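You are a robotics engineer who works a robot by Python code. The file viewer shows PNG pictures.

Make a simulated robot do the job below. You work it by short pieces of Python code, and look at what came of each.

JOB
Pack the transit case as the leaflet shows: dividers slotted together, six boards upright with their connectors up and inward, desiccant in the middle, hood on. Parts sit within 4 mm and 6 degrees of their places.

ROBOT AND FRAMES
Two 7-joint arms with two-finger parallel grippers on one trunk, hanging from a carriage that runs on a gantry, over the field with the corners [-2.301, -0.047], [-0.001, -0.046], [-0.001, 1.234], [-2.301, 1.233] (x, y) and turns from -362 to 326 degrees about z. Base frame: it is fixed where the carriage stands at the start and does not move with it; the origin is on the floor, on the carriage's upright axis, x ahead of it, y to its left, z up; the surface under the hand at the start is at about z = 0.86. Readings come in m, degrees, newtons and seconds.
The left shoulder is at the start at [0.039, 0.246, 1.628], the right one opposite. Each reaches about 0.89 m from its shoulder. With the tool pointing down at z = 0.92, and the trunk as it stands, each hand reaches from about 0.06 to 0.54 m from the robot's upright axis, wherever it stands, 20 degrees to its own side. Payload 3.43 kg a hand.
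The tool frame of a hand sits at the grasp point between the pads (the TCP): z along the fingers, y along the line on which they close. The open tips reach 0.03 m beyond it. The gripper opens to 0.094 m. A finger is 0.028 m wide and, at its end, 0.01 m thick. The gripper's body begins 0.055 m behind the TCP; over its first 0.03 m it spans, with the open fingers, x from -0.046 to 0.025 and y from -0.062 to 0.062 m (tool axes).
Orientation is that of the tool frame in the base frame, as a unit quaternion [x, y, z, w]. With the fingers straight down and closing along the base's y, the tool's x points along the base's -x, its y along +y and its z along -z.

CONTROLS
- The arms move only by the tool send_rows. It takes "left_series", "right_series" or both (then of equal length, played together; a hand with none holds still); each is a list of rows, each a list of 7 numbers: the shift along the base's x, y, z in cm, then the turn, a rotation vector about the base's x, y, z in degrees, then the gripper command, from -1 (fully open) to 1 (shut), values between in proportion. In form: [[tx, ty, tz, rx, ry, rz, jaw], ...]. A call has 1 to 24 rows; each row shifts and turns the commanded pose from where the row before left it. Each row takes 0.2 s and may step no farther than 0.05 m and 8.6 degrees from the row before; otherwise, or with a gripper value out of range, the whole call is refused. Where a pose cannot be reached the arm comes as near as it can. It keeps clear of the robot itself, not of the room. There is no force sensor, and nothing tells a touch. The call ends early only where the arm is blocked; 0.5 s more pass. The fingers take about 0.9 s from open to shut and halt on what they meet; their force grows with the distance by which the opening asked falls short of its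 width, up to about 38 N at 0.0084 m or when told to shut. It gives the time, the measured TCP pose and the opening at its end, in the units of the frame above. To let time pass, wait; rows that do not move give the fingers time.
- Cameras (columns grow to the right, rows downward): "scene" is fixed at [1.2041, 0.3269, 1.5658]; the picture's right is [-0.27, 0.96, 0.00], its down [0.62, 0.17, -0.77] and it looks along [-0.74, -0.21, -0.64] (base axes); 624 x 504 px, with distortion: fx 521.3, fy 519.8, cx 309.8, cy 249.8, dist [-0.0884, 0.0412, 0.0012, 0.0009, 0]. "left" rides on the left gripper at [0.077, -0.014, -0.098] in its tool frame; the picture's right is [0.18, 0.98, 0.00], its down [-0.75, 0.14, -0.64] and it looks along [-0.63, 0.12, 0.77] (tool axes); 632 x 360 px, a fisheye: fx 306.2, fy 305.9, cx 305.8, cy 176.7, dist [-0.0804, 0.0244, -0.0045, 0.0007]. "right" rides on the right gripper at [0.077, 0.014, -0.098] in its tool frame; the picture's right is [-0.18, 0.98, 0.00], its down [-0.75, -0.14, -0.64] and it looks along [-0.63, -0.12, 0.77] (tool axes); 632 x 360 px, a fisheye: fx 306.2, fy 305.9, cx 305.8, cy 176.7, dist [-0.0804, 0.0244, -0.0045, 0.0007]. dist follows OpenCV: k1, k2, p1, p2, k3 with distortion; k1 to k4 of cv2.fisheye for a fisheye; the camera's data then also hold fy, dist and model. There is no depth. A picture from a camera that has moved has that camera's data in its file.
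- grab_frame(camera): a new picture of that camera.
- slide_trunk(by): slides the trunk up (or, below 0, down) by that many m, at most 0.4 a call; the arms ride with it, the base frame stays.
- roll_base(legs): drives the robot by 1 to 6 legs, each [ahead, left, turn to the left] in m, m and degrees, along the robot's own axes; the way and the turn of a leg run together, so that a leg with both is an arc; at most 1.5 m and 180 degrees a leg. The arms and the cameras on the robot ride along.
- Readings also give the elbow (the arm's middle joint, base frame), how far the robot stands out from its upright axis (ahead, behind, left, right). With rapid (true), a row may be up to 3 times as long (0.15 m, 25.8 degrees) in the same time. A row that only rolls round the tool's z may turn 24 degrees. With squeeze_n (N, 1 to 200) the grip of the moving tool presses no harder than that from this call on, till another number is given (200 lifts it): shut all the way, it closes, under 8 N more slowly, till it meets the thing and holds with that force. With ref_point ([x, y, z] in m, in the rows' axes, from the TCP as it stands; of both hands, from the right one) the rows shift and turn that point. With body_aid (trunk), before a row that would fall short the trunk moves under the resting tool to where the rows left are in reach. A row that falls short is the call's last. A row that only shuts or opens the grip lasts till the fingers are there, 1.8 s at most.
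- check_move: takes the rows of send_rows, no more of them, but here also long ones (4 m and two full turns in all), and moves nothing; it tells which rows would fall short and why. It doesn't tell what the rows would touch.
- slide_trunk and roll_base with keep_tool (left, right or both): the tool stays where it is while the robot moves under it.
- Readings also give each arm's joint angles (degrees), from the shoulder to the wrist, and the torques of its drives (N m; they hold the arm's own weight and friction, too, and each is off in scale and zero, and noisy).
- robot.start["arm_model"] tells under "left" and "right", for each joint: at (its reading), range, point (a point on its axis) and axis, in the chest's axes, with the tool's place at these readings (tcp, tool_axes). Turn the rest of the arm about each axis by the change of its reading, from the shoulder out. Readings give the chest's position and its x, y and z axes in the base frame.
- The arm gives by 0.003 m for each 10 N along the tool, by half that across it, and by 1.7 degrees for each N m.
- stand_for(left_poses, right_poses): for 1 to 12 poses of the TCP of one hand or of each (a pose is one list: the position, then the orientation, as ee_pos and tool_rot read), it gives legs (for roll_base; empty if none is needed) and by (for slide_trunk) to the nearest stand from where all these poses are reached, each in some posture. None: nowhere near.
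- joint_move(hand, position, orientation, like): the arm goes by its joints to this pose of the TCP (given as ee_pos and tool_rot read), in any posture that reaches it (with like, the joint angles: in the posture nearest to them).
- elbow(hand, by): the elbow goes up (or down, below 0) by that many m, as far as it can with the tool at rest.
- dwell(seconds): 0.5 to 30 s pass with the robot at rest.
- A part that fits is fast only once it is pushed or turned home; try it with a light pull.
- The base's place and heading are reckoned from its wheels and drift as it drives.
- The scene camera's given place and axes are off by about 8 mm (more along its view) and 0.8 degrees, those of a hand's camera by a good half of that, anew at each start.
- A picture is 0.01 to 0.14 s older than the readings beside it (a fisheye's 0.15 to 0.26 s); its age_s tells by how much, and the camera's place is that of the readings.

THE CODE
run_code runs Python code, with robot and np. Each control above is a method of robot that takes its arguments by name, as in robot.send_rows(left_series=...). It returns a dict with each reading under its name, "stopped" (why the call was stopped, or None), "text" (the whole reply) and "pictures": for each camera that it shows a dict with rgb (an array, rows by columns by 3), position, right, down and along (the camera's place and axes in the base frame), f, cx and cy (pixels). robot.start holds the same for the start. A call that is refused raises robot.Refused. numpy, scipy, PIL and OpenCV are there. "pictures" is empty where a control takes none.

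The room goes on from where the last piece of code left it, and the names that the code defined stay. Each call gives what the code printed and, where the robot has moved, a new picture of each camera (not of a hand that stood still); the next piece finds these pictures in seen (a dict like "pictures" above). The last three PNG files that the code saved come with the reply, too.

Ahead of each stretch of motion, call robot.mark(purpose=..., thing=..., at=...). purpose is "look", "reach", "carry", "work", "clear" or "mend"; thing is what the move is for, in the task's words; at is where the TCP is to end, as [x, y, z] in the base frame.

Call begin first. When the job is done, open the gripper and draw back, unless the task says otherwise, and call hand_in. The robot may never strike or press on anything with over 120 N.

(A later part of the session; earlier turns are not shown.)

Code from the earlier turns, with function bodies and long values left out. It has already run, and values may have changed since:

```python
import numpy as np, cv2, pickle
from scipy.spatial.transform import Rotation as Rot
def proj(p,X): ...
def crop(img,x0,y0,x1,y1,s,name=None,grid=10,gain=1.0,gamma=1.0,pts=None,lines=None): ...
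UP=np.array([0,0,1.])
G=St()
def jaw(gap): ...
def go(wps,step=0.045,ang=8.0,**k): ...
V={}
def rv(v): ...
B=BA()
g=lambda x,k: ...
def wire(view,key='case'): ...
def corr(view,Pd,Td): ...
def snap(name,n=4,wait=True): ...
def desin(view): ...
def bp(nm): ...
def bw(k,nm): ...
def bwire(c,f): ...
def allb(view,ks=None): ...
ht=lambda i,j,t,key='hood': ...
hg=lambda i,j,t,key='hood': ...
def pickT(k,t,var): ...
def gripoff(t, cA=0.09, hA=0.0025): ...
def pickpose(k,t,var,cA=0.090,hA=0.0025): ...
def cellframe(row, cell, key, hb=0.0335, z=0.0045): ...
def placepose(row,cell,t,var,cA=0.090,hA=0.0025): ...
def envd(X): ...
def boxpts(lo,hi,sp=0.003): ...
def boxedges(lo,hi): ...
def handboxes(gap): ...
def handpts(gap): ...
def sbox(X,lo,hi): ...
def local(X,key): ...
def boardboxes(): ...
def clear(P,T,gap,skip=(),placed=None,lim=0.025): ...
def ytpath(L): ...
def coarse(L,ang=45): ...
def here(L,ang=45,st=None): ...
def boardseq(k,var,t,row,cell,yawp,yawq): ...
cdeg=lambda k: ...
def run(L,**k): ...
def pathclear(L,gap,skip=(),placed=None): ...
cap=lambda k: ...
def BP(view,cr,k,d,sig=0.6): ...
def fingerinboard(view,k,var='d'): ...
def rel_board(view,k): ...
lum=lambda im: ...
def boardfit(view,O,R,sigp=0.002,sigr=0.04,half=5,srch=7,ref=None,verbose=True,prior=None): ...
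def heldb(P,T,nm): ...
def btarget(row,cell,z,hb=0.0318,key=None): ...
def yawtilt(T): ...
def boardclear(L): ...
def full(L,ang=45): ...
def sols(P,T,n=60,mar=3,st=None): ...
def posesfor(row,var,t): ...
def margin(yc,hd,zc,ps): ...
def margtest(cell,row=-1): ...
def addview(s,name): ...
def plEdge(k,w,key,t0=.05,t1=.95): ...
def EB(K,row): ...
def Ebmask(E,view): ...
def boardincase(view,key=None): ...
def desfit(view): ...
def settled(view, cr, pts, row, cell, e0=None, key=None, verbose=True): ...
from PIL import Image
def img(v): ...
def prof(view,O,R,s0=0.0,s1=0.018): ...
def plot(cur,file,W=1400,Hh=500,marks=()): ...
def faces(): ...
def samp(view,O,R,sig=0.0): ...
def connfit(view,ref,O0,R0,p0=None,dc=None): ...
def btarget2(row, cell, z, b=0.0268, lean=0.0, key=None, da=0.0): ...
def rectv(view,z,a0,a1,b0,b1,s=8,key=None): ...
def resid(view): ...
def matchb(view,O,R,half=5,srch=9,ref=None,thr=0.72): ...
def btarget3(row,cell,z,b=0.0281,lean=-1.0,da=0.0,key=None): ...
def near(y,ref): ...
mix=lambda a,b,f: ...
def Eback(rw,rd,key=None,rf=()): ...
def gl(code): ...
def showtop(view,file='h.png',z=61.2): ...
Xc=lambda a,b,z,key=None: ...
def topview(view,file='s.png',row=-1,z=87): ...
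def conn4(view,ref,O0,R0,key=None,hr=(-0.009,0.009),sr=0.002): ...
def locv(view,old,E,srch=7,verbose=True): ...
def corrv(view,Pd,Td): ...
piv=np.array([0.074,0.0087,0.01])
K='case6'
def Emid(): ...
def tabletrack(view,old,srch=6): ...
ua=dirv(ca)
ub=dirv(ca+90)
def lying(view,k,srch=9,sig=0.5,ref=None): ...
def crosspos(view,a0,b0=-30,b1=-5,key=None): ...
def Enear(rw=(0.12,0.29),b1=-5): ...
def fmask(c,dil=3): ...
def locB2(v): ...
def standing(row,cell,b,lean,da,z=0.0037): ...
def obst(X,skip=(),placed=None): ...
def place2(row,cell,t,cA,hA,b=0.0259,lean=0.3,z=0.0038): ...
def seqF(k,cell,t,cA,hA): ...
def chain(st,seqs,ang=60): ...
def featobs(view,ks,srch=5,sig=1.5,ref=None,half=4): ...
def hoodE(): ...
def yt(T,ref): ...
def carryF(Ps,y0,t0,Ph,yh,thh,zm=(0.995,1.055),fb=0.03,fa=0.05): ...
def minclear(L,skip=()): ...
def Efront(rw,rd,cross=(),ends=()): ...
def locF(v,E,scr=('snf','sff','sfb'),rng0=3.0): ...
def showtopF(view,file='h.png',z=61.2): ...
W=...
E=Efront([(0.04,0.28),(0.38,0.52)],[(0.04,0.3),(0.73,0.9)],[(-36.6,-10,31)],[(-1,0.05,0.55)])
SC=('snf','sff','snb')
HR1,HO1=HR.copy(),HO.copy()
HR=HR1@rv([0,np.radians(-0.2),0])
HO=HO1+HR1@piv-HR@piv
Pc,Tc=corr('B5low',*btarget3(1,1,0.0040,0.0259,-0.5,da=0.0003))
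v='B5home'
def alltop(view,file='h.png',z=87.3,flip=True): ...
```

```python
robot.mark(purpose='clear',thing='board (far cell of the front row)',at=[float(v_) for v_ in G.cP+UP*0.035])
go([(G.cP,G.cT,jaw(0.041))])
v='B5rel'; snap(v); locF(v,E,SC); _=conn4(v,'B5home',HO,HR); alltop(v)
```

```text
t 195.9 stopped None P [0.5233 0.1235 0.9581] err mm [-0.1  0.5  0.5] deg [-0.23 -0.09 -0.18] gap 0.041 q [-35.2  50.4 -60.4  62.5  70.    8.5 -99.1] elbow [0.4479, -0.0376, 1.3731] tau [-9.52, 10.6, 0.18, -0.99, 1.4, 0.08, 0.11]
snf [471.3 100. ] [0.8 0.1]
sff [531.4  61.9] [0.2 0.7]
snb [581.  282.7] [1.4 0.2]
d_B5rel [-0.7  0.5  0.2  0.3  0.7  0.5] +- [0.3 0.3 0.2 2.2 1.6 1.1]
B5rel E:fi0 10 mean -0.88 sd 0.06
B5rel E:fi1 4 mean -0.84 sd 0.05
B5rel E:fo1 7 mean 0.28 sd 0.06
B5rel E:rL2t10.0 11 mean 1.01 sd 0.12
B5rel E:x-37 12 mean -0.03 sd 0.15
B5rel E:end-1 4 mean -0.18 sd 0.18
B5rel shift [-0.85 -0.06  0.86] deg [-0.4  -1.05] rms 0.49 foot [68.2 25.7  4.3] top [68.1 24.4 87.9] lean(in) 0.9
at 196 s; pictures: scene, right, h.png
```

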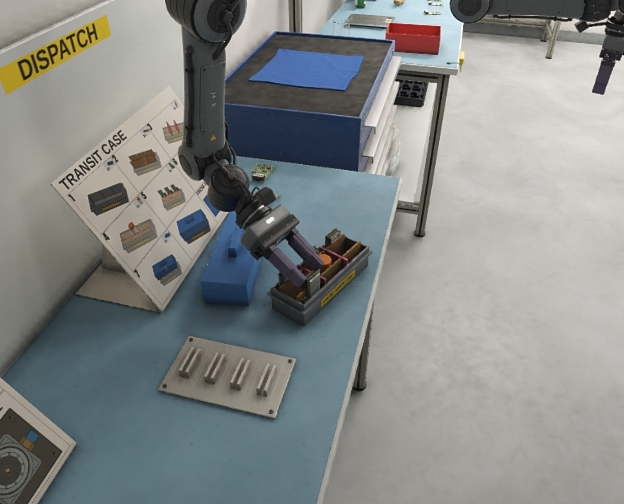

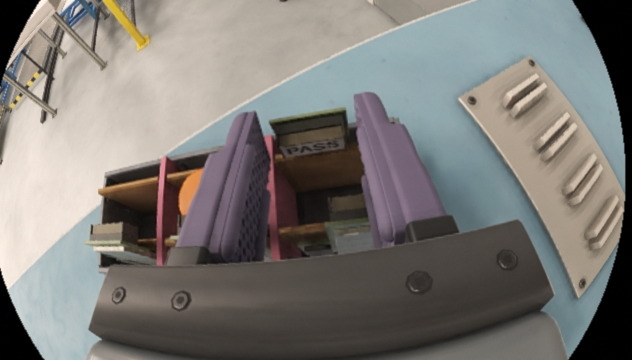

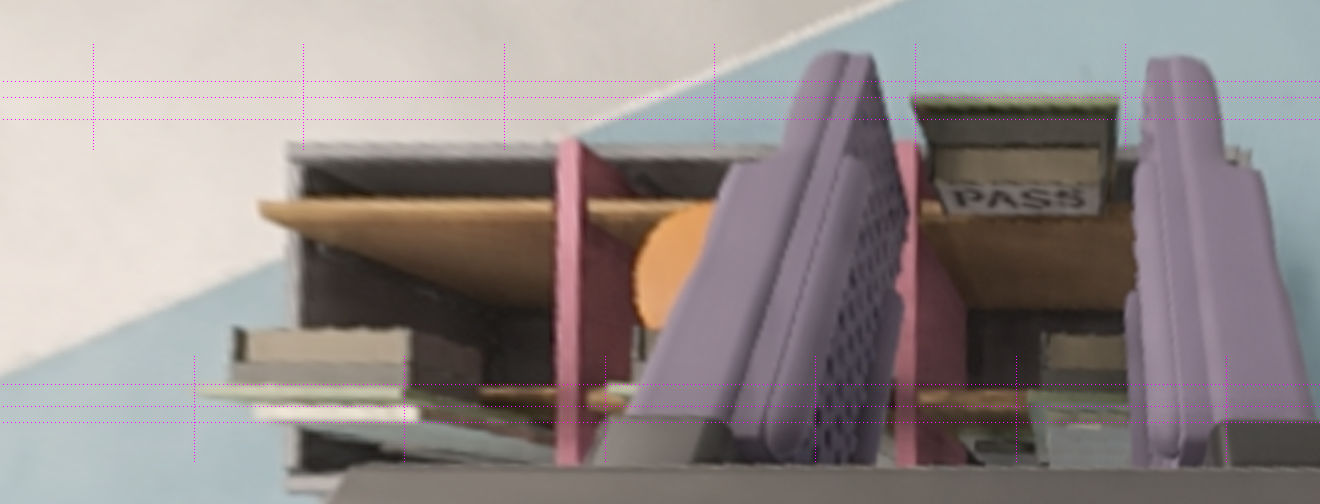

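```python
ims=[cv2.resize(img(v_)[185:262,275:385],None,fx=12,fy=12,interpolation=cv2.INTER_CUBIC) for v_ in ('B5home','B5rel')]
Image.fromarray((255*(np.clip(np.vstack(ims)/160.,0,1))**0.7).astype(np.uint8)).save('h.png')
Image.fromarray(np.hstack([cv2.resize(V[v_]['scene']['rgb'][245:305,270:335],None,fx=10,fy=10,interpolation=cv2.INTER_CUBIC) for v_ in ('B5home','B5rel')])).save('s.png')
for v_ in ('B5low','B5home','B5rel'):
    Pt,Tt=B.tool(v_); print(v_,{k_:round(d.min()*1000,1) for k_,d in obst(np.vstack(list(handpts(V[v_]['gap']).values()))@Tt.T+Pt).items() if d.min()<0.012})
```

```text
B5low {'p-11': np.float64(7.9), 'p-10': np.float64(8.9)}
B5home {'case': np.float64(9.0), 'p-11': np.float64(1.6), 'p-10': np.float64(3.3)}
B5rel {'case': np.float64(9.4), 'p-11': np.float64(1.7), 'p-10': np.float64(2.3)}
at 196 s; pictures: h.png, s.png
```

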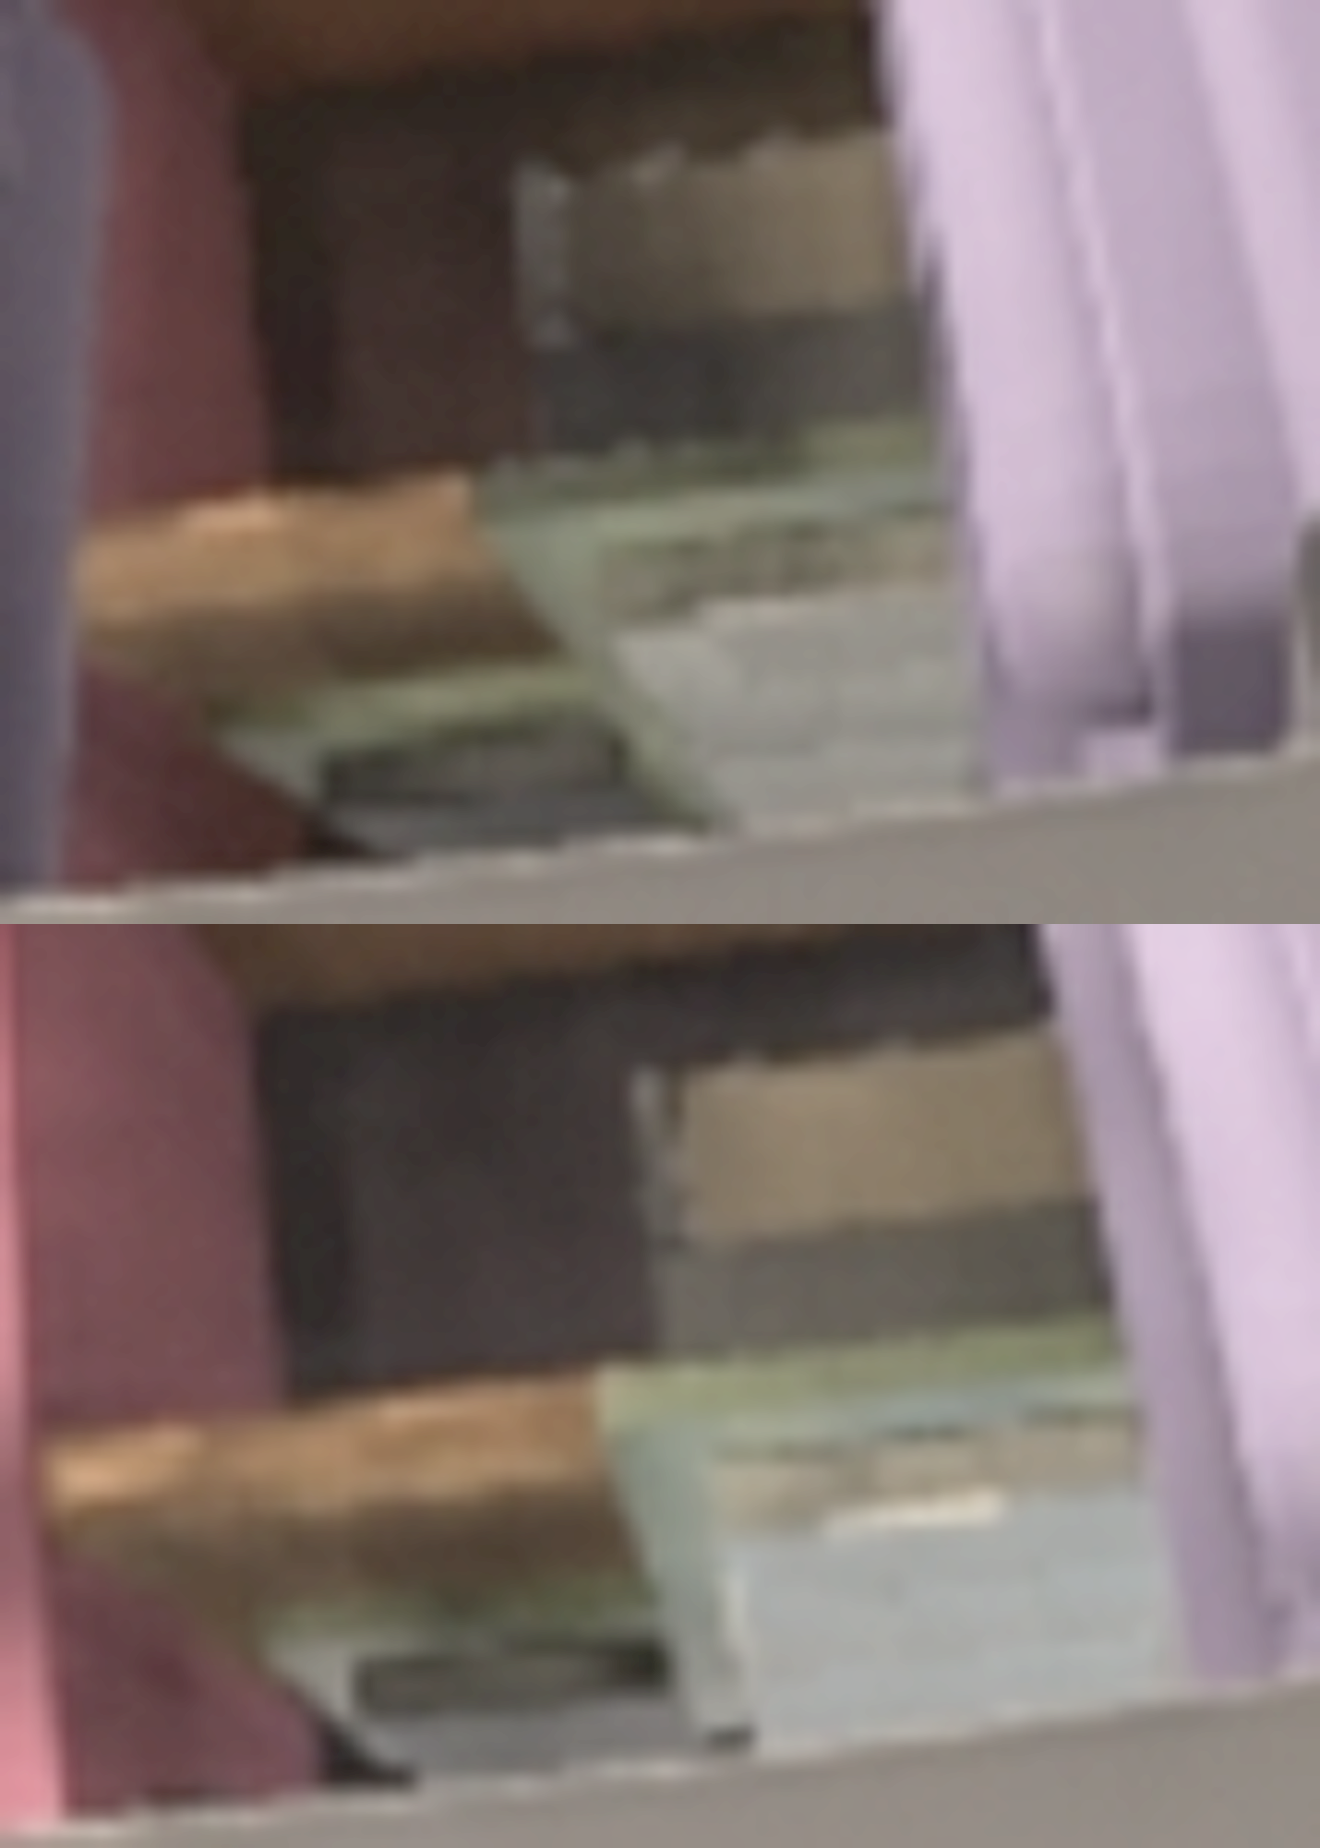

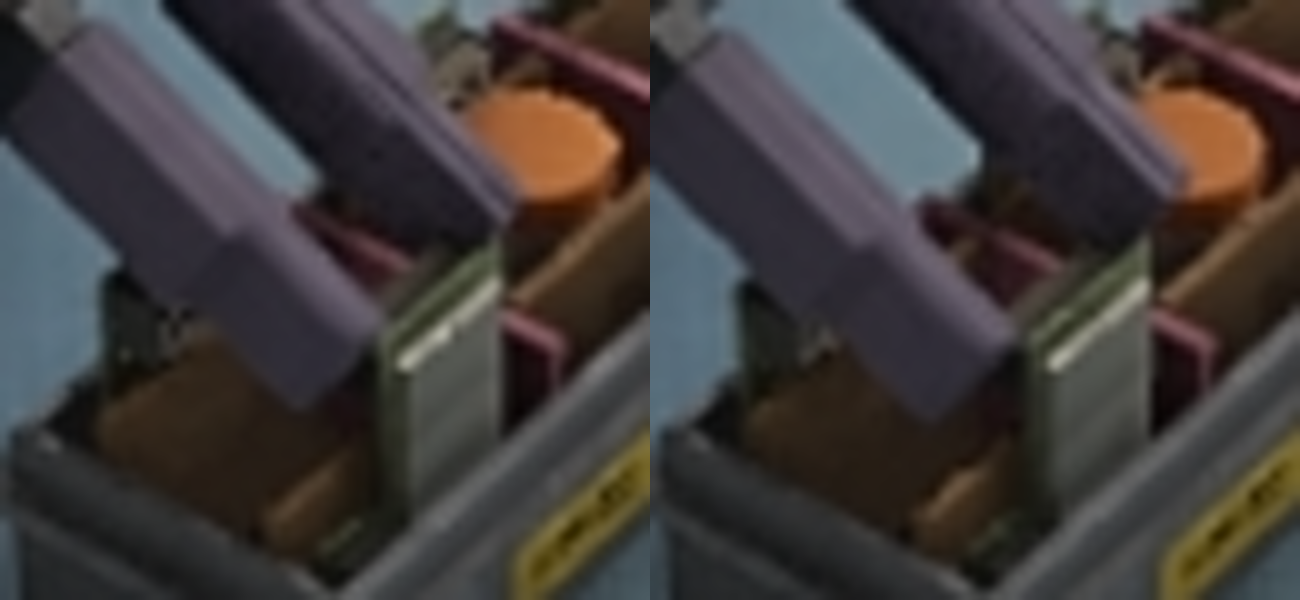

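```python
Ps=G.cP.copy(); J=jaw(0.0365)
robot.mark(purpose='clear',thing='board (far cell of the front row)',at=[float(v_) for v_ in Ps+UP*0.03])
go([(Ps,G.cT,J),(Ps+UP*0.002,G.cT,J),(Ps+UP*0.007,G.cT,J),(Ps+UP*0.017,G.cT,J),(Ps+UP*0.03,G.cT,J)])
v='B5off'; snap(v); locF(v,E,SC); alltop(v)
Image.fromarray(np.hstack([cv2.resize(V[v_]['scene']['rgb'][225:305,265:375],None,fx=6,fy=6,interpolation=cv2.INTER_CUBIC) for v_ in ('B5up','B5off')])).save('s.png')
```

```text
t 198.3 stopped None P [0.5226 0.1225 0.9865] err mm [-0.8 -0.5 -1.1] deg [-0.39  0.22 -0.  ] gap 0.0359 q [ -38.6   56.4  -60.9   72.    71.8    5.2 -101.4] elbow [0.4715, -0.0356, 1.4024] tau [-8.45, 11.0, 0.58, -0.31, 1.93, 0.25, 0.03]
snf [463.7 116. ] [0.3 0.8]
sff [523.   76.7] [-0.3  1.3]
d_B5off [-0.3  0.8  1.3 -1.1 -0.1 -0.4] +- [0.4 0.3 0.3 2.5 1.7 1.5]
B5off E:fi0 10 mean -0.89 sd 0.05
B5off E:fo0 2 mean 0.24 sd 0.30
B5off E:rL2t10.0 11 mean 0.73 sd 0.09
B5off E:x-37 11 mean -0.02 sd 0.14
B5off E:end-1 6 mean -0.10 sd 0.26
at 199 s; pictures: scene, right, h.png, s.png
```

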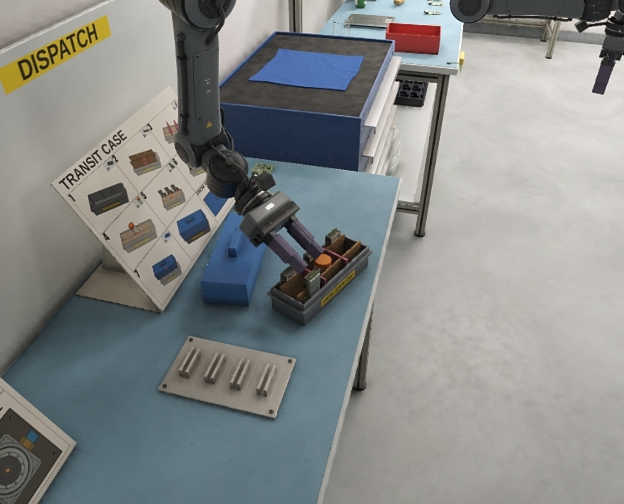

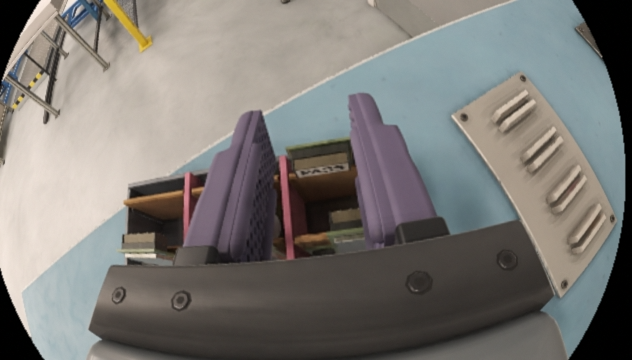

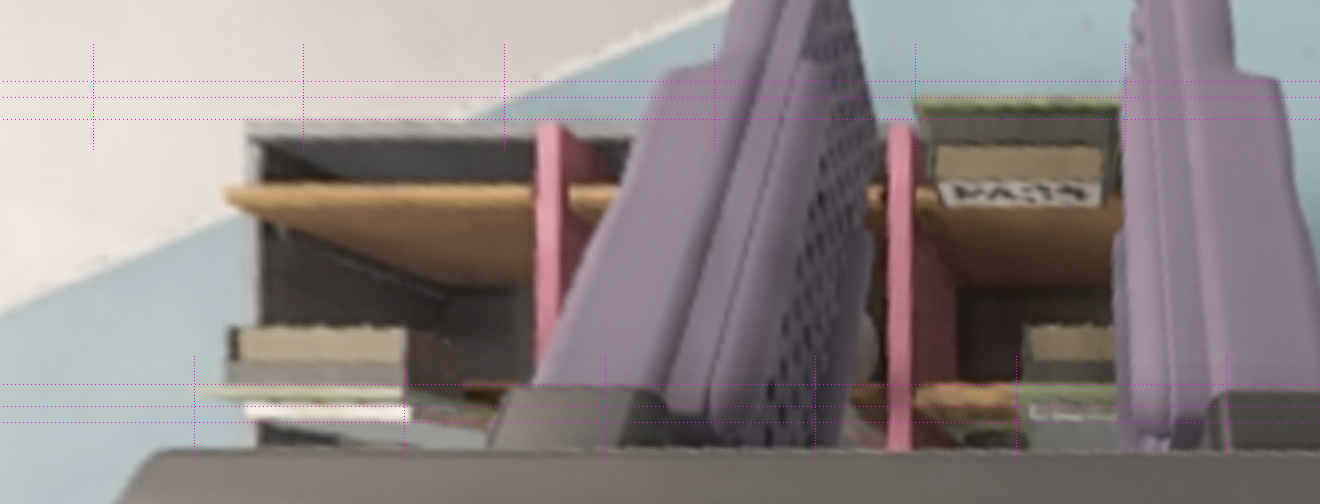

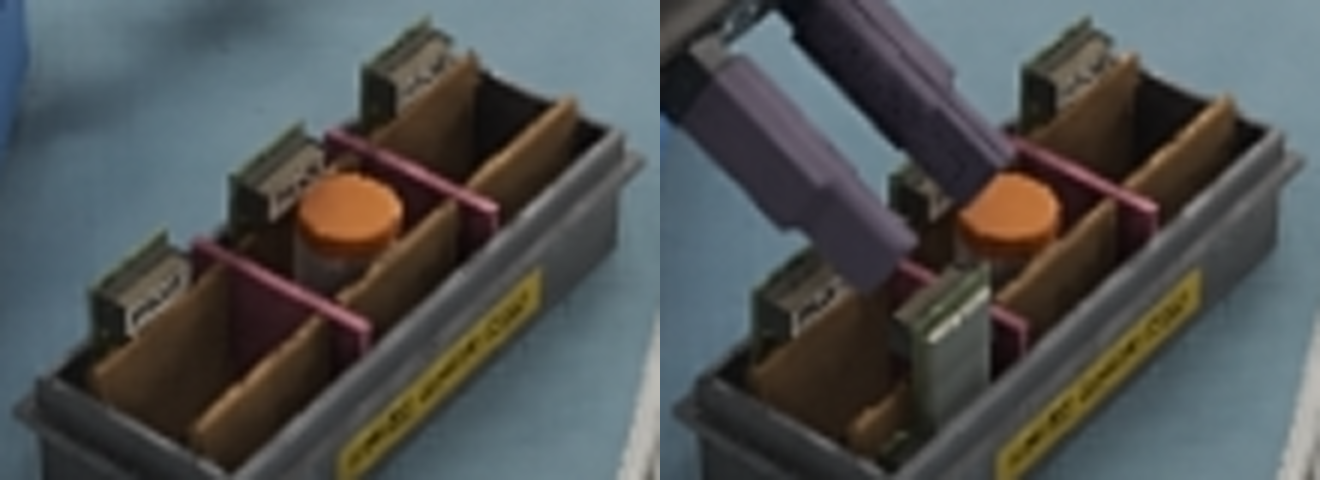

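```python
G.placed.append((1,1)); G.hold=None
G.pl.update({(1,1):(0.0257,0.9,0.0),(-1,1):(0.0262,2.0,0.0002),(-1,0):(0.0262,2.3,0.0008)})
for t,cA,hA in ((30.4,0.0907,0.0022),(33,0.0923,0.0015),(34,0.0920,0.0015),(35,0.0918,0.0015)):
    out=[]
    for cell in (0,-1):
        Pq,Tq=place2(1,cell,t,cA,hA,lean=-0.6,z=0.0042); out.append({k_:round(d.min()*1000,1) for k_,d in obst(np.vstack(list(handpts(0.034).values()))@Tq.T+Pq).items() if d.min()<0.008})
    print(t,out)
    for k in ('B3','B1'):
        Pk,Tk=pickpose(k,t,'d',cA,hA); yk=near(cdeg(k)+180,150); print('    ',k,pathclear([(Pk+UP*0.04,yk,t),(Pk,yk,t)],0.044))
t3,cA3,hA3=34,0.0920,0.0016; Pk,Tk=pickpose('B3',t3,'d',cA3,hA3); y3=near(cdeg('B3')+180,150); y0,t0=yt(G.cT,247); Ps=G.cP.copy(); pre=Pk+UP*0.04; J=jaw(0.044)
L=[(Ps,y0,t0),(np.r_[mix(Ps,pre,0.12)[:2],1.012],mix(y0,y3,0.1),mix(t0,t3,0.1),J),(np.r_[mix(Ps,pre,0.7)[:2],1.005],mix(y0,y3,0.75),mix(t0,t3,0.72),J),(pre+UP*0.02+[0.005,0.005,0],y3,t3,J),(pre,y3,t3,J)]
print(len(ytpath(L)),pathclear(L,0.044),full(L+[(Pk,y3,t3)],15))
```

```text
30.4 [{'des': np.float64(1.3), 'p-10': np.float64(2.3), 'p-1-1': np.float64(2.8)}, {'p-1-1': np.float64(2.4)}]
     B3 tip/table:2 tip/B3:5 fin/B3:16 tip/leaflet:17 fin/leaflet:18 fin/table:20
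     B1 tip/table:2 tip/B1:5 rai/leaflet:9 fin/B1:16 fin/B3:17 bod/leaflet:17 tip/B3:17 fin/leaflet:19 fin/table:20
33 [{'des': np.float64(3.4), 'p-10': np.float64(5.2), 'p-1-1': np.float64(5.6)}, {'p-1-1': np.float64(5.4)}]
     B3 tip/table:1 tip/B3:5 cam/leaflet:15 rai/hood:16 fin/leaflet:16 tip/leaflet:16 fin/B3:17 fin/table:18
     B1 tip/table:1 tip/B1:5 rai/leaflet:7 fin/B3:14 tip/B3:15 bod/leaflet:15 fin/leaflet:15 fin/B1:17 fin/table:18
34 [{'des': np.float64(3.4), 'p-10': np.float64(5.4), 'p-1-1': np.float64(5.8)}, {'p-1-1': np.float64(5.6)}]
     B3 tip/table:1 tip/B3:5 cam/leaflet:14 rai/hood:15 fin/leaflet:16 tip/leaflet:16 fin/B3:17 fin/table:18
     B1 tip/table:1 tip/B1:5 rai/leaflet:7 fin/B3:14 bod/leaflet:14 tip/B3:15 fin/leaflet:15 fin/B1:17 fin/table:18
35 [{'des': np.float64(3.5), 'p-10': np.float64(5.7), 'p-1-1': np.float64(6.1)}, {'p-1-1': np.float64(5.9)}]
     B3 tip/table:1 tip/B3:5 cam/leaflet:12 rai/hood:14 fin/leaflet:16 tip/leaflet:16 fin/B3:17 fin/table:18
     B1 tip/table:1 tip/B1:5 rai/leaflet:6 bod/leaflet:13 fin/B3:14 fin/leaflet:14 tip/B3:14 fin/B1:17 fin/table:18 cam/leaflet:20
18  every row is in reach
at 199 s; pictures: scene
```

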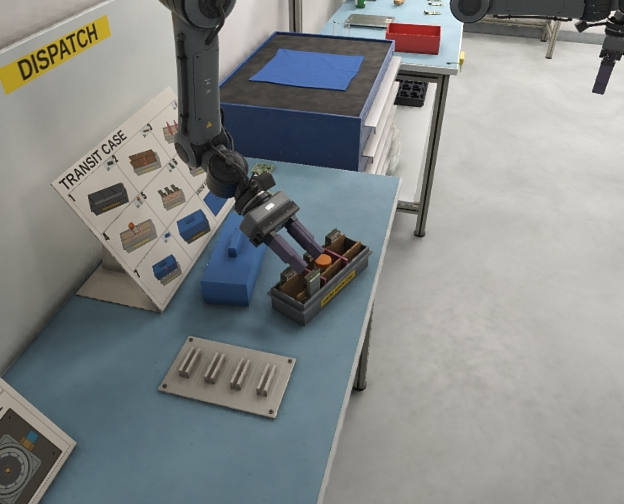

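```python
t3,cA3,hA3=33,0.0921,0.0016; Pk,Tk=pickpose('B3',t3,'d',cA3,hA3); pre=Pk+UP*0.04
L=[(Ps,y0,t0),(np.r_[mix(Ps,pre,0.12)[:2],1.012],mix(y0,y3,0.1),mix(t0,t3,0.1),J),(np.r_[mix(Ps,pre,0.7)[:2],1.005],mix(y0,y3,0.75),mix(t0,t3,0.72),J),(pre+UP*0.02+[0.003,0.003,0],y3,t3,J),(pre,y3,t3,J)]
assert pathclear(L,0.044)==''
robot.mark(purpose='reach',thing='board',at=[float(v_) for v_ in Pk])
run(L)
snap('B3pre'); lying('B3pre','B3'); fingerinboard('B3pre','B3'); _=boardfit('B3pre',*rel_board('B3pre','B3')); print(np.round((V['B3pre']['P']-V['B3pre']['cP'])*1000,1))
crop(img('B3pre'),220,30,420,200,5,'h.png',lines=allb('B3pre',['B3']))
```

```text
t 202.9 stopped None P [ 0.2723 -0.0664  0.9324] err mm [-2.3  2.7 -1.3] deg [ 0.    0.28 -0.23] gap 0.0441 q [-44.4  61.  -62.2  85.2  10.   16.  -17.6] elbow [0.4862, -0.045, 1.4317] tau [-11.94, 9.68, -3.41, 1.39, -0.59, 0.46, -0.04]
B3pre n 10 rms 0.43 B3 [179.7 -48.5] -16.43 d [-0.   0.  -0.2  0.2  0.4  0. ]
A [89.7  8.6 40.7] B [66.9  8.9 55.5] closing axis [-0.0119 -0.9999  0.0009] tip face over PCB end 40.7
B3pre n 10 ncc 0.91 rms px 0.41 shift mm [ 0. -0.  0.] deg [ 0.02 -0.08  0.1 ]
[-2.4  2.8 -1.1]
at 203 s; pictures: scene, right, h.png
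```

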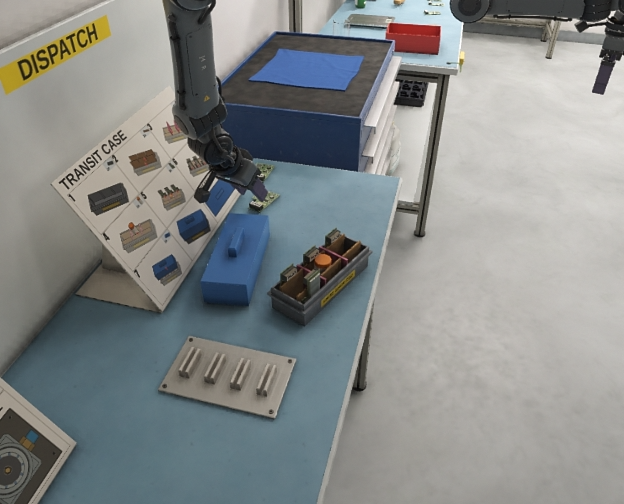

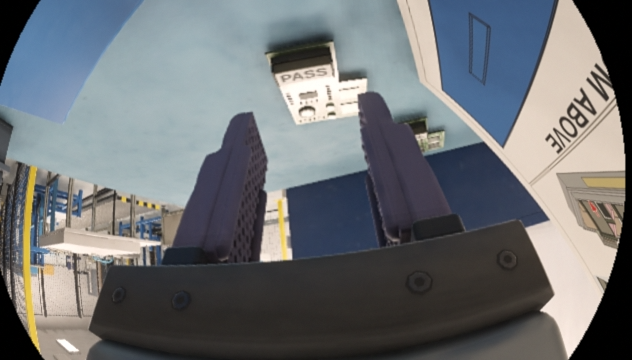

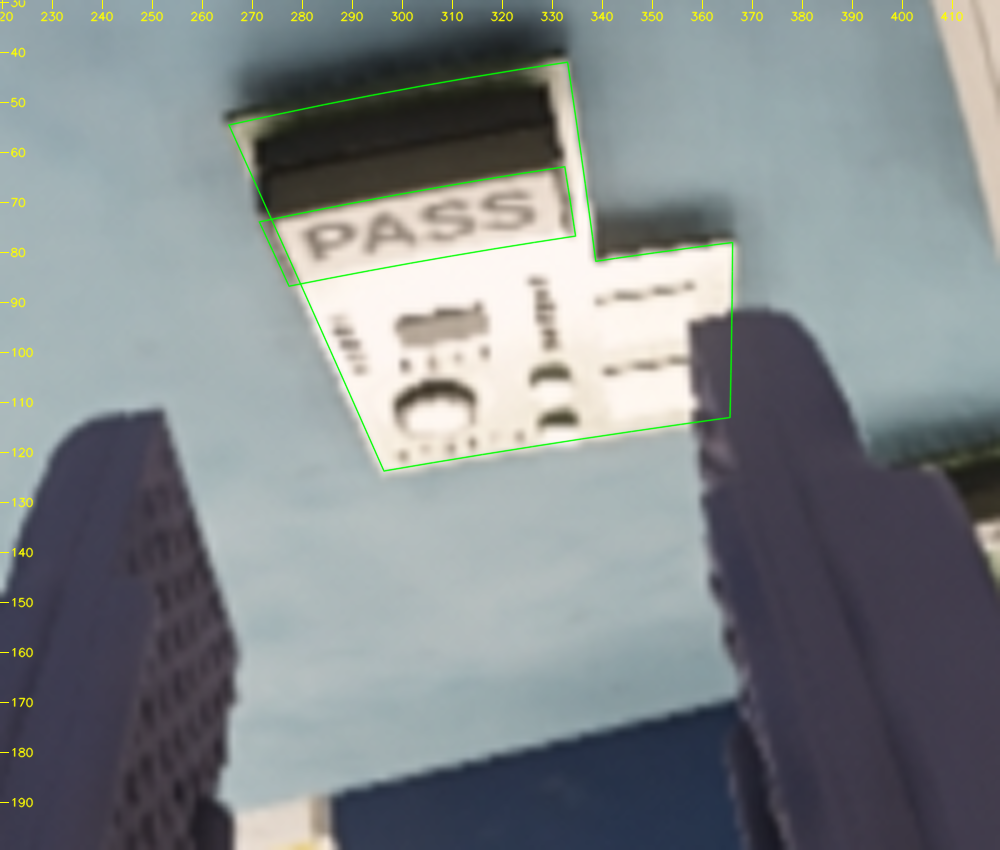

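```python
def lying2(views,k,srch=6):
    v=views[-1]; lying(v,k,srch=srch); oo=[o for o in B.obs if o[0] in views]; B.solve(['d_'+w for w in views]+[k],oo,verbose=False); fingerinboard(v,k); O,R=boardfit(v,*rel_board(v,k)); A=R.T@(np.array([0.0136,0,0.0296])-O); print('A by tracker',np.round(A*1000,1),'err',np.round((V[v]['P']-V[v]['cP'])*1000,1))
Pk,Tk=pickpose('B3',t3,'d',cA3,hA3); Pc,Tc=corr('B3pre',Pk,Tk)
go([(Pc+UP*0.024,Tc,J,0.03),(Pc+UP*0.008,Tc,J,0.03)])
snap('B3mid'); lying2(['B3pre','B3mid'],'B3')
Pk,Tk=pickpose('B3',t3,'d',cA3,hA3); Pc,Tc=corr('B3mid',Pk,Tk); print(np.round((Pc-G.cP)*1000,1)); assert np.abs((Pc-G.cP)[:2]).max()<0.005 and -0.012<(Pc-G.cP)[2]<-0.004
go([(mix(G.cP,Pc,0.8)+UP*0.001,Tc,J),(Pc,Tc,J)])
snap('B3at'); lying2(['B3pre','B3mid','B3at'],'B3')
crop(img('B3at'),220,60,420,220,5,'h.png',lines=allb('B3at',['B3']))
```

```text
t 204.2 stopped None P [ 0.2763 -0.0689  0.9019] err mm [-0.5  0.8 -0.7] deg [ 0.1   0.34 -0.46] gap 0.0441 q [-40.8  56.4 -62.6  77.4   6.9  18.8 -18.6] elbow [0.4694, -0.0424, 1.4058] tau [-12.01, 9.81, -2.55, 1.15, -0.46, 0.49, 0.01]
B3mid n 10 rms 0.21 B3 [179.9 -48.9] -16.41 d [-0.   0.   0.1  0.3  0.9  0. ]
A [93.3  7.9  9.5] B [70.5  8.  24.4] closing axis [-0.003  -1.     -0.0003] tip face over PCB end 11.9
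B3mid n 10 ncc 0.89 rms px 0.25 shift mm [0.  0.  0.1] deg [-0.09 -0.09 -0.06]
A by tracker [93.2  7.9  9.5] err [-0.5  0.9 -0.6]
[-1.   1.1 -7.9]
t 205.4 stopped None P [ 0.2753 -0.0678  0.8942] err mm [-0.5  0.8 -0.4] deg [-0.03  0.27  0.01] gap 0.0441 q [-39.6  55.4 -62.9  75.8   6.   19.1 -19.1] elbow [0.4658, -0.0415, 1.3979] tau [-11.7, 9.53, -2.59, 1.03, -0.54, 0.44, -0.04]
B3at n 9 rms 0.24 B3 [180.9 -49. ] -16.45 d [-0.  -0.  -0.1  0.5  1.3  0. ]
A [92.1  9.   1.8] B [69.3  8.8 16.7] closing axis [ 0.0065 -1.      0.001 ] tip face over PCB end 3.4
B3at n 9 ncc 0.85 rms px 0.27 shift mm [ 0.9 -0.1  0.5] deg [-0.36 -0.25 -0.11]
A by tracker [91.2  9.2  1.3] err [-0.5  0.8 -0.4]
at 206 s; pictures: scene, right, h.png
```

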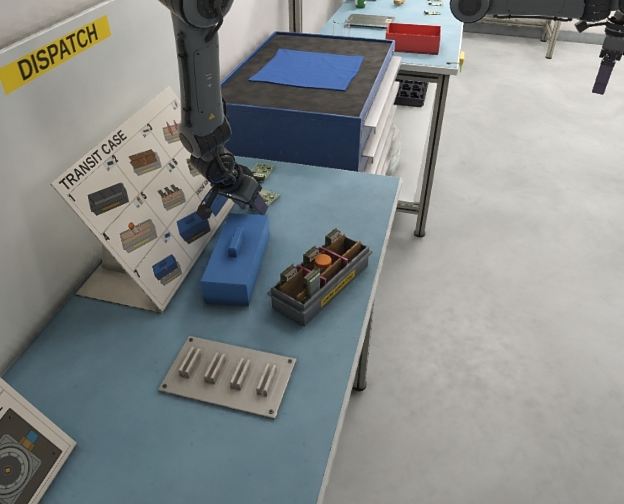

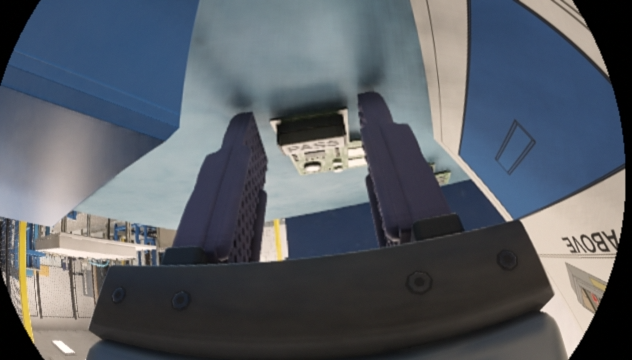

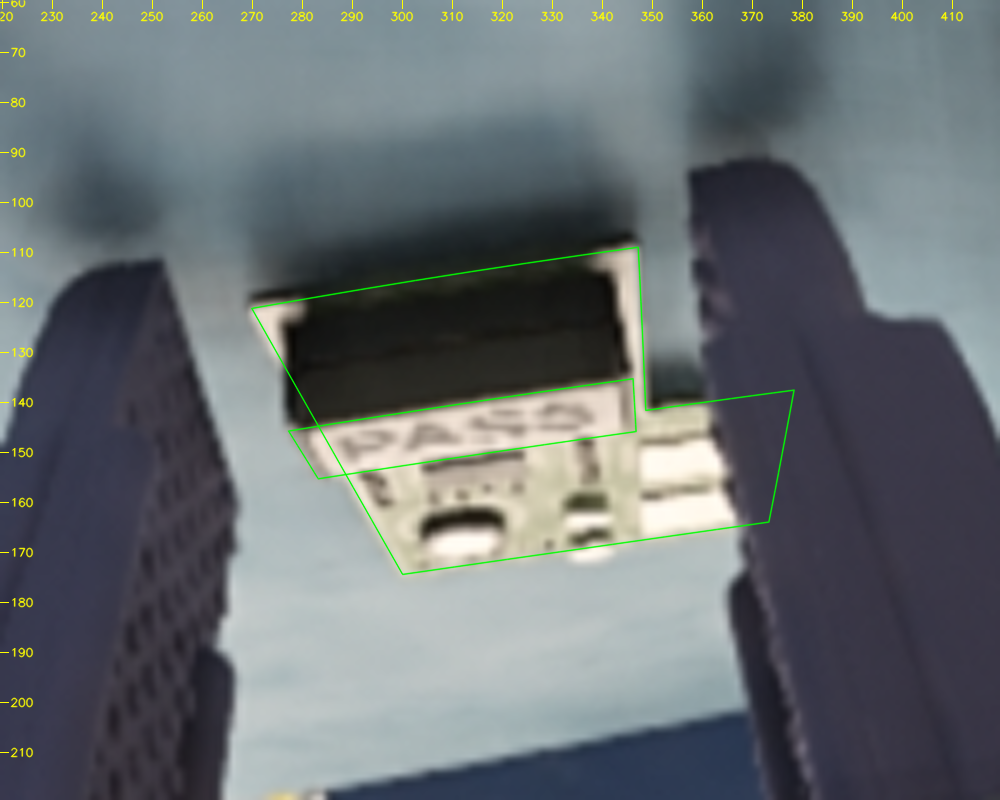

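```python
O0,R0=rel_board('B3at','B3')
go([(G.cP,G.cT,1.0)],squeeze_n=22)
snap('B3grip',wait=False); HO,HR=boardfit('B3grip',O0,R0); print('A in board',np.round(HR.T@(np.array([0.0136,0,0.0296])-HO)*1000,1),G.gap)
G.hold='B3'; G.onTable.discard('B3')
Ph,Th=btarget3(1,0,0.069,0.0280,-0.6); yh,thh=yt(Th,247); y0,t0=yt(G.cT,160); Ps=G.cP.copy()
P1=Ps+UP*0.035+[0,0.003,0]
L=[(Ps,y0,t0),(P1,y0,t0,1.0,0.02)]+carryF(P1,y0,t0,Ph,yh,thh,zm=(1.0,1.062),fa=0.04)[1:]
Pe,Te=btarget3(1,0,0.0042,0.0259,-0.6); ye,te_=yt(Te,247)
print(len(ytpath(L)),minclear(L[1:-1]),minclear(L[-2:]),pathclear(L[1:],0.03),full(L+[(Pe,ye,te_)],15))
for gp in (0.03,0.04): print({k_:round(d.min()*1000,1) for k_,d in obst(np.vstack(list(handpts(gp).values()))@Te.T+Pe).items() if d.min()<0.012})
crop(img('B3grip'),220,60,420,220,5,'h.png')
```

```text
t 207.2 stopped None P [ 0.2753 -0.0677  0.8942] err mm [-0.5  0.9 -0.4] deg [-0.03  0.27  0.01] gap 0.0301 q [-39.6  55.4 -62.9  75.8   6.   19.1 -19.1] elbow [0.4658, -0.0415, 1.3979] tau [-11.57, 9.75, -2.31, 0.78, -0.58, 0.51, 0.04]
B3grip n 10 ncc 0.86 rms px 0.49 shift mm [-1.4  0.4 -0.2] deg [-0.15  0.16  0.35]
A in board [93.5  8.4  2.1] 0.0301
21 {'case': 18, 'des': 13, 'p-10': 24, 'p-1-1': 9, 'p11': 22} {'case': 8, 'des': 7, 'p11': 16}  every row is in reach
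{'des': np.float64(4.6), 'p-10': np.float64(5.8), 'p-1-1': np.float64(7.1)}
{'des': np.float64(4.9), 'p-10': np.float64(5.8), 'p-1-1': np.float64(6.0)}
at 207 s; pictures: scene, right, h.png
```

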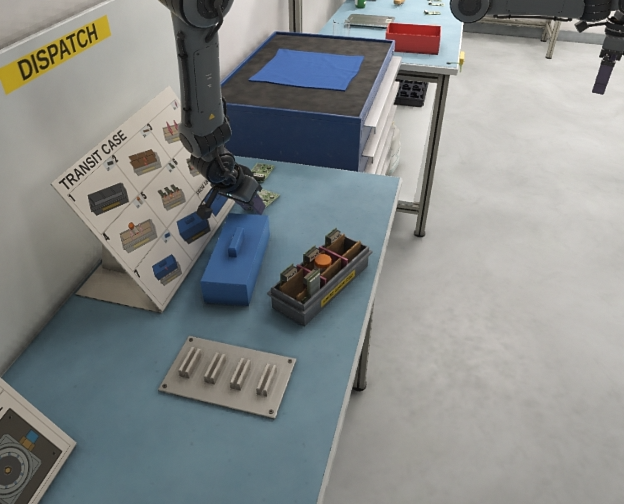

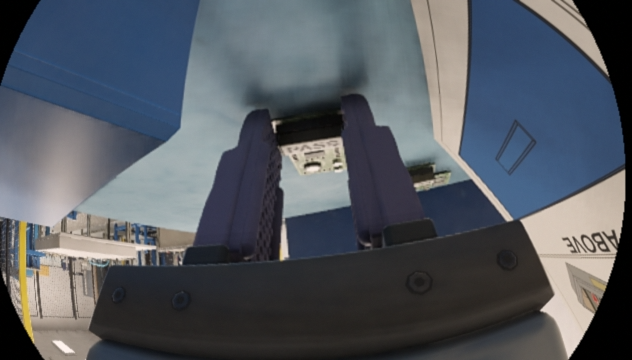

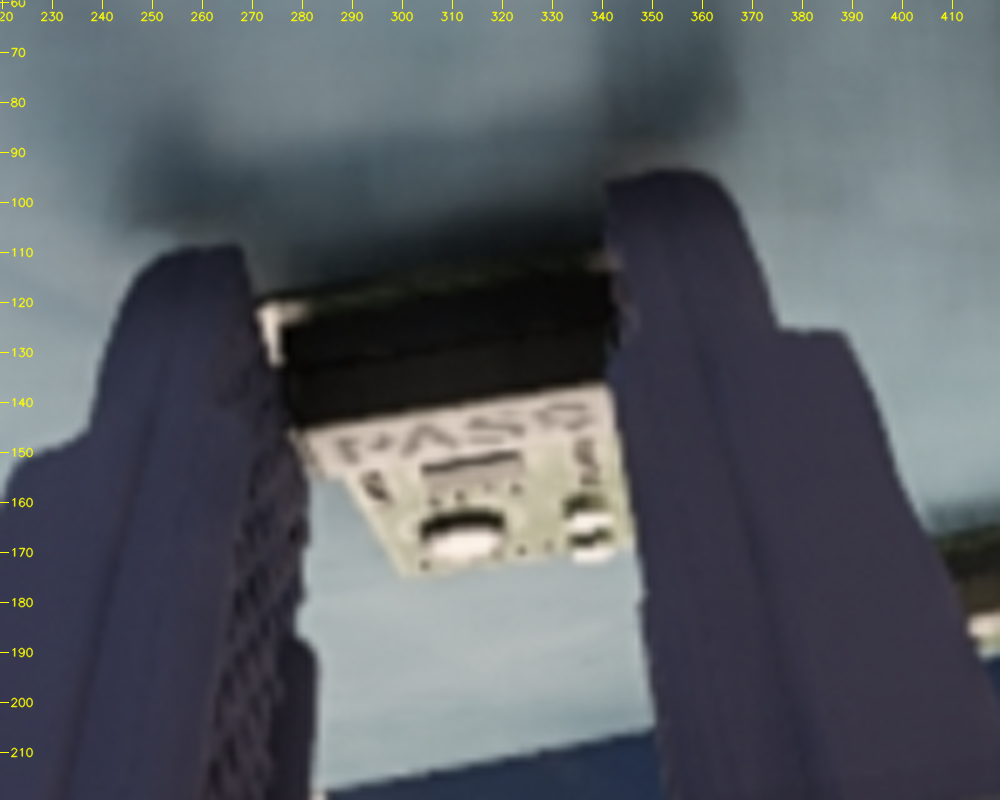

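```python
def carryF(Ps,y0,t0,Ph,yh,thh,zm=(1.0,1.066),fa=0.035,up=0.04):
    Pm=Ph-ua*(fa+0.05); Pm[2]=zm[1]
    return [(Ps,y0,t0),(np.r_[mix(Ps,Pm,0.25)[:2],zm[0]],mix(y0,yh,0.22),mix(t0,thh,0.2),1.0),(np.r_[mix(Ps,Pm,0.72)[:2],zm[1]],mix(y0,yh,0.7),mix(t0,thh,0.62),1.0),(Ph+UP*up-ua*fa+ub*0.008,yh,thh,1.0),(Ph+UP*0.014-ua*0.005+ub*0.002,yh,thh,1.0),(Ph,yh,thh,1.0)]
L=carryF(P1,y0,t0,Ph,yh,thh); mc=minclear(L[:-1]); txt=full([(Ps,y0,t0)]+L+[(Pe,ye,te_)],15); print(len(ytpath(L)),mc,pathclear(L,0.03),txt)
assert min(mc.values())>=13 and 'every row' in txt and len(ytpath(L))<=24
robot.mark(purpose='carry',thing='board',at=[float(v_) for v_ in Pe])
run([(Ps,y0,t0),(P1,y0,t0,1.0,0.02)])
snap('B3up'); O1,R1=boardfit('B3up',HO,HR); dA=np.degrees(np.linalg.norm(Rot.from_matrix(R1@HR.T).as_rotvec())); print(G.gap,dA,'A',np.round(R1.T@(np.array([0.0136,0,0.0296])-O1)*1000,1))
assert G.gap>0.029 and dA<2
HO,HR=O1,R1; run(L)
v='B3hov'; snap(v); HO,HR=boardfit(v,HO,HR); print('A',np.round(HR.T@(np.array([0.0136,0,0.0296])-HO)*1000,1))
crop(img(v),0,0,632,360,2,'h.png',grid=50,lines=wire(v,K))
```

```text
19 {'case': 20, 'des': 16, 'p-10': 25, 'p-1-1': 16, 'p11': 21}  every row is in reach
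t 208.1 stopped None P [ 0.2765 -0.0662  0.9305] err mm [ 0.7 -0.6  0.9] deg [-0.    0.26  0.01] gap 0.0301 q [-43.6  61.1 -62.2  84.8   8.7  15.9 -18.2] elbow [0.4854, -0.0396, 1.4288] tau [-10.66, 9.55, -2.88, 1.1, -0.48, 0.63, -0.02]
B3up n 10 ncc 0.85 rms px 0.50 shift mm [ 0.2 -0.   0. ] deg [0.07 0.04 0.06]
0.0301 0.10578618586539328 A [93.3  8.4  2.1]
t 212.8 stopped None P [0.4591 0.1537 1.0264] err mm [-2.3  0.9 -0.9] deg [-0.09  0.24 -0.25] gap 0.0301 q [ -40.6   63.5  -64.1   94.8   72.9   -4.  -116.7] elbow [0.4981, -0.0301, 1.432] tau [-8.15, 10.12, -0.19, 2.05, 1.59, 0.36, -0.06]
B3hov n 8 ncc 0.85 rms px 0.59 shift mm [-0.2  0.  -0.2] deg [ 0.36 -0.36  0.21]
A [93.5  8.3  2.2]
at 213 s; pictures: scene, right, h.png
```

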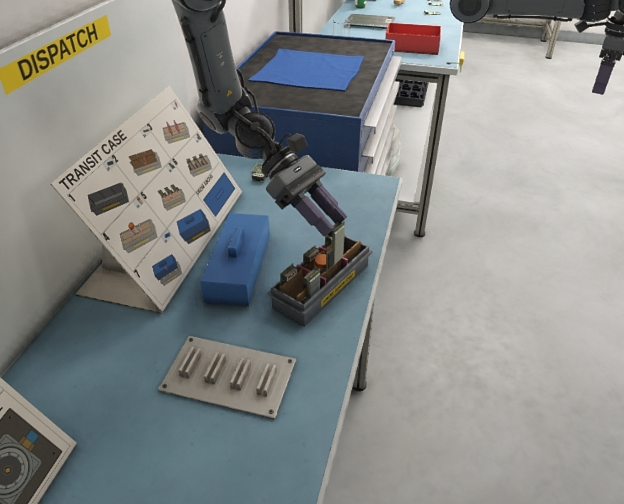

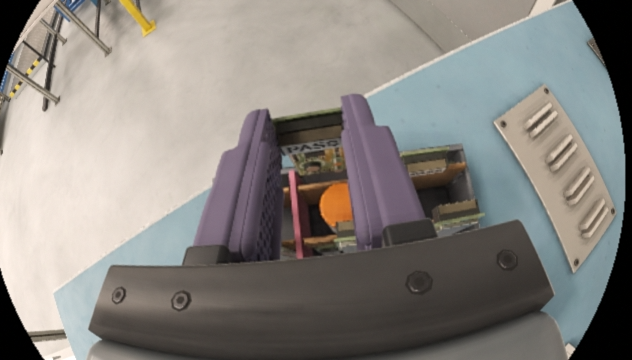

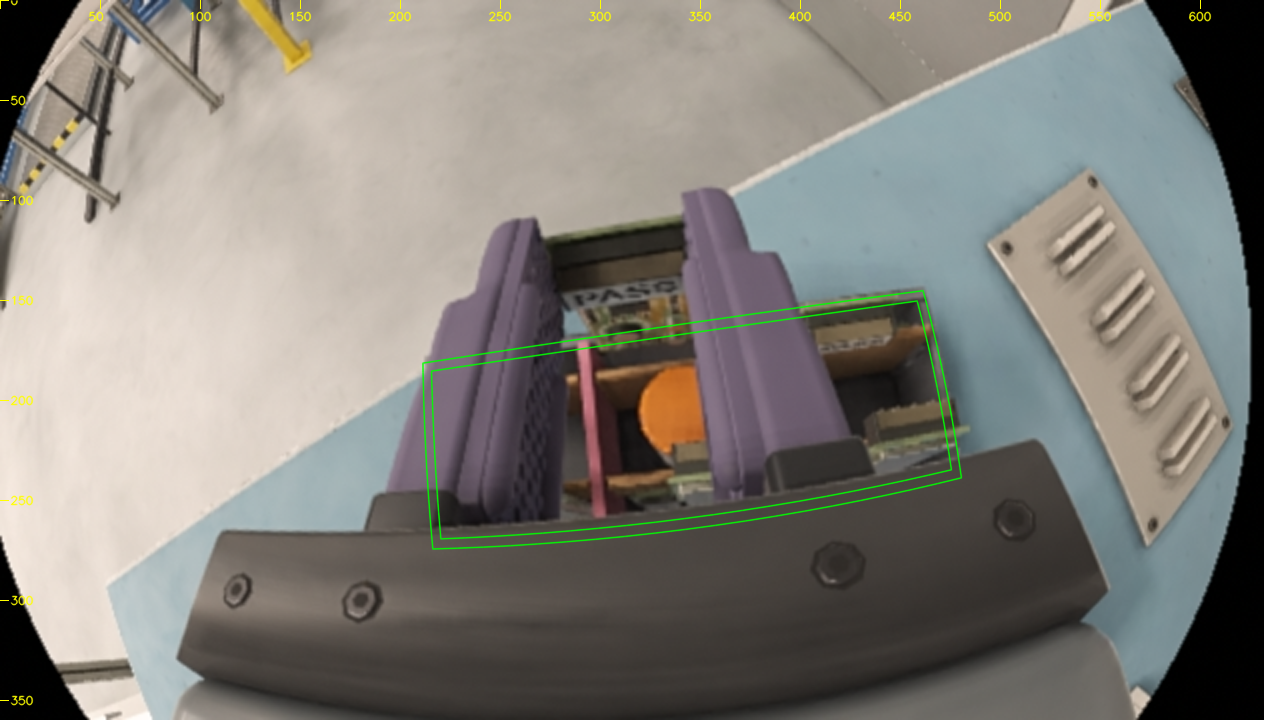

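```python
print(B.x['rL2']*1000); B.x['rL2'][1]-=0.0005
E=Efront([],[(0.36,0.52)],[(-36.6,-10,31)],[(1,0.05,0.55)]); SC=('snf','sff','snb','sfb')
locF(v,E,SC); boardincase(v); showtopF(v); alltop(v,'s.png')
def tipfit(view):
    # PCB foot corner and top edge, as a check on the tracker
    c=B.handcam(np.zeros(3),np.eye(3),base=V[view]['hand']); W_=g(B.x,'bW')/2
    ln=[proj(c,np.array([HO+HR@p for p in q])) for q in ([(0.0836,W_,0.004),(0.0,W_,0.004),(0,-W_,0.004)],[(0.0836,W_,0.004),(0.0836,-0.009,0.004)],[(0.0802,0.024,0.0151),(0.0802,-0.0067,0.0151)],[(0.0678,0.024,0.0151),(0.0678,-0.0067,0.0151)])]
    crop(img(view),265,100,355,190,10,'t.png',lines=ln,gamma=0.8)
tipfit(v)
```

```text
[-0.1187 20.2731 60.8858 -2.2816 -3.8003]
snf [502.7 124.7] [ 0.3 -1. ]
sff [545.9  90.9] [ 0.2 -0.5]
snb [575.1 262.4] [ 1.  -0.3]
sfb [611.6 211.3] [ 1.  -0.4]
d_B3hov [-0.4 -0.3 -0.4  1.5  1.3 -0.4] +- [0.3 0.3 0.4 2.2 1.9 1.2]
B3hov E:rL2t10.4 7 mean -0.01 sd 0.13
B3hov E:x-37 11 mean 0.04 sd 0.20
B3hov E:end1 10 mean 0.08 sd 0.45
PCB corners (bottom +s, bottom -s, top +s): [[-26.4, 27.6, 68.7], [25.4, 28.0, 68.8], [-26.5, 28.3, 152.3]]
at 213 s; pictures: h.png, s.png, t.png
```

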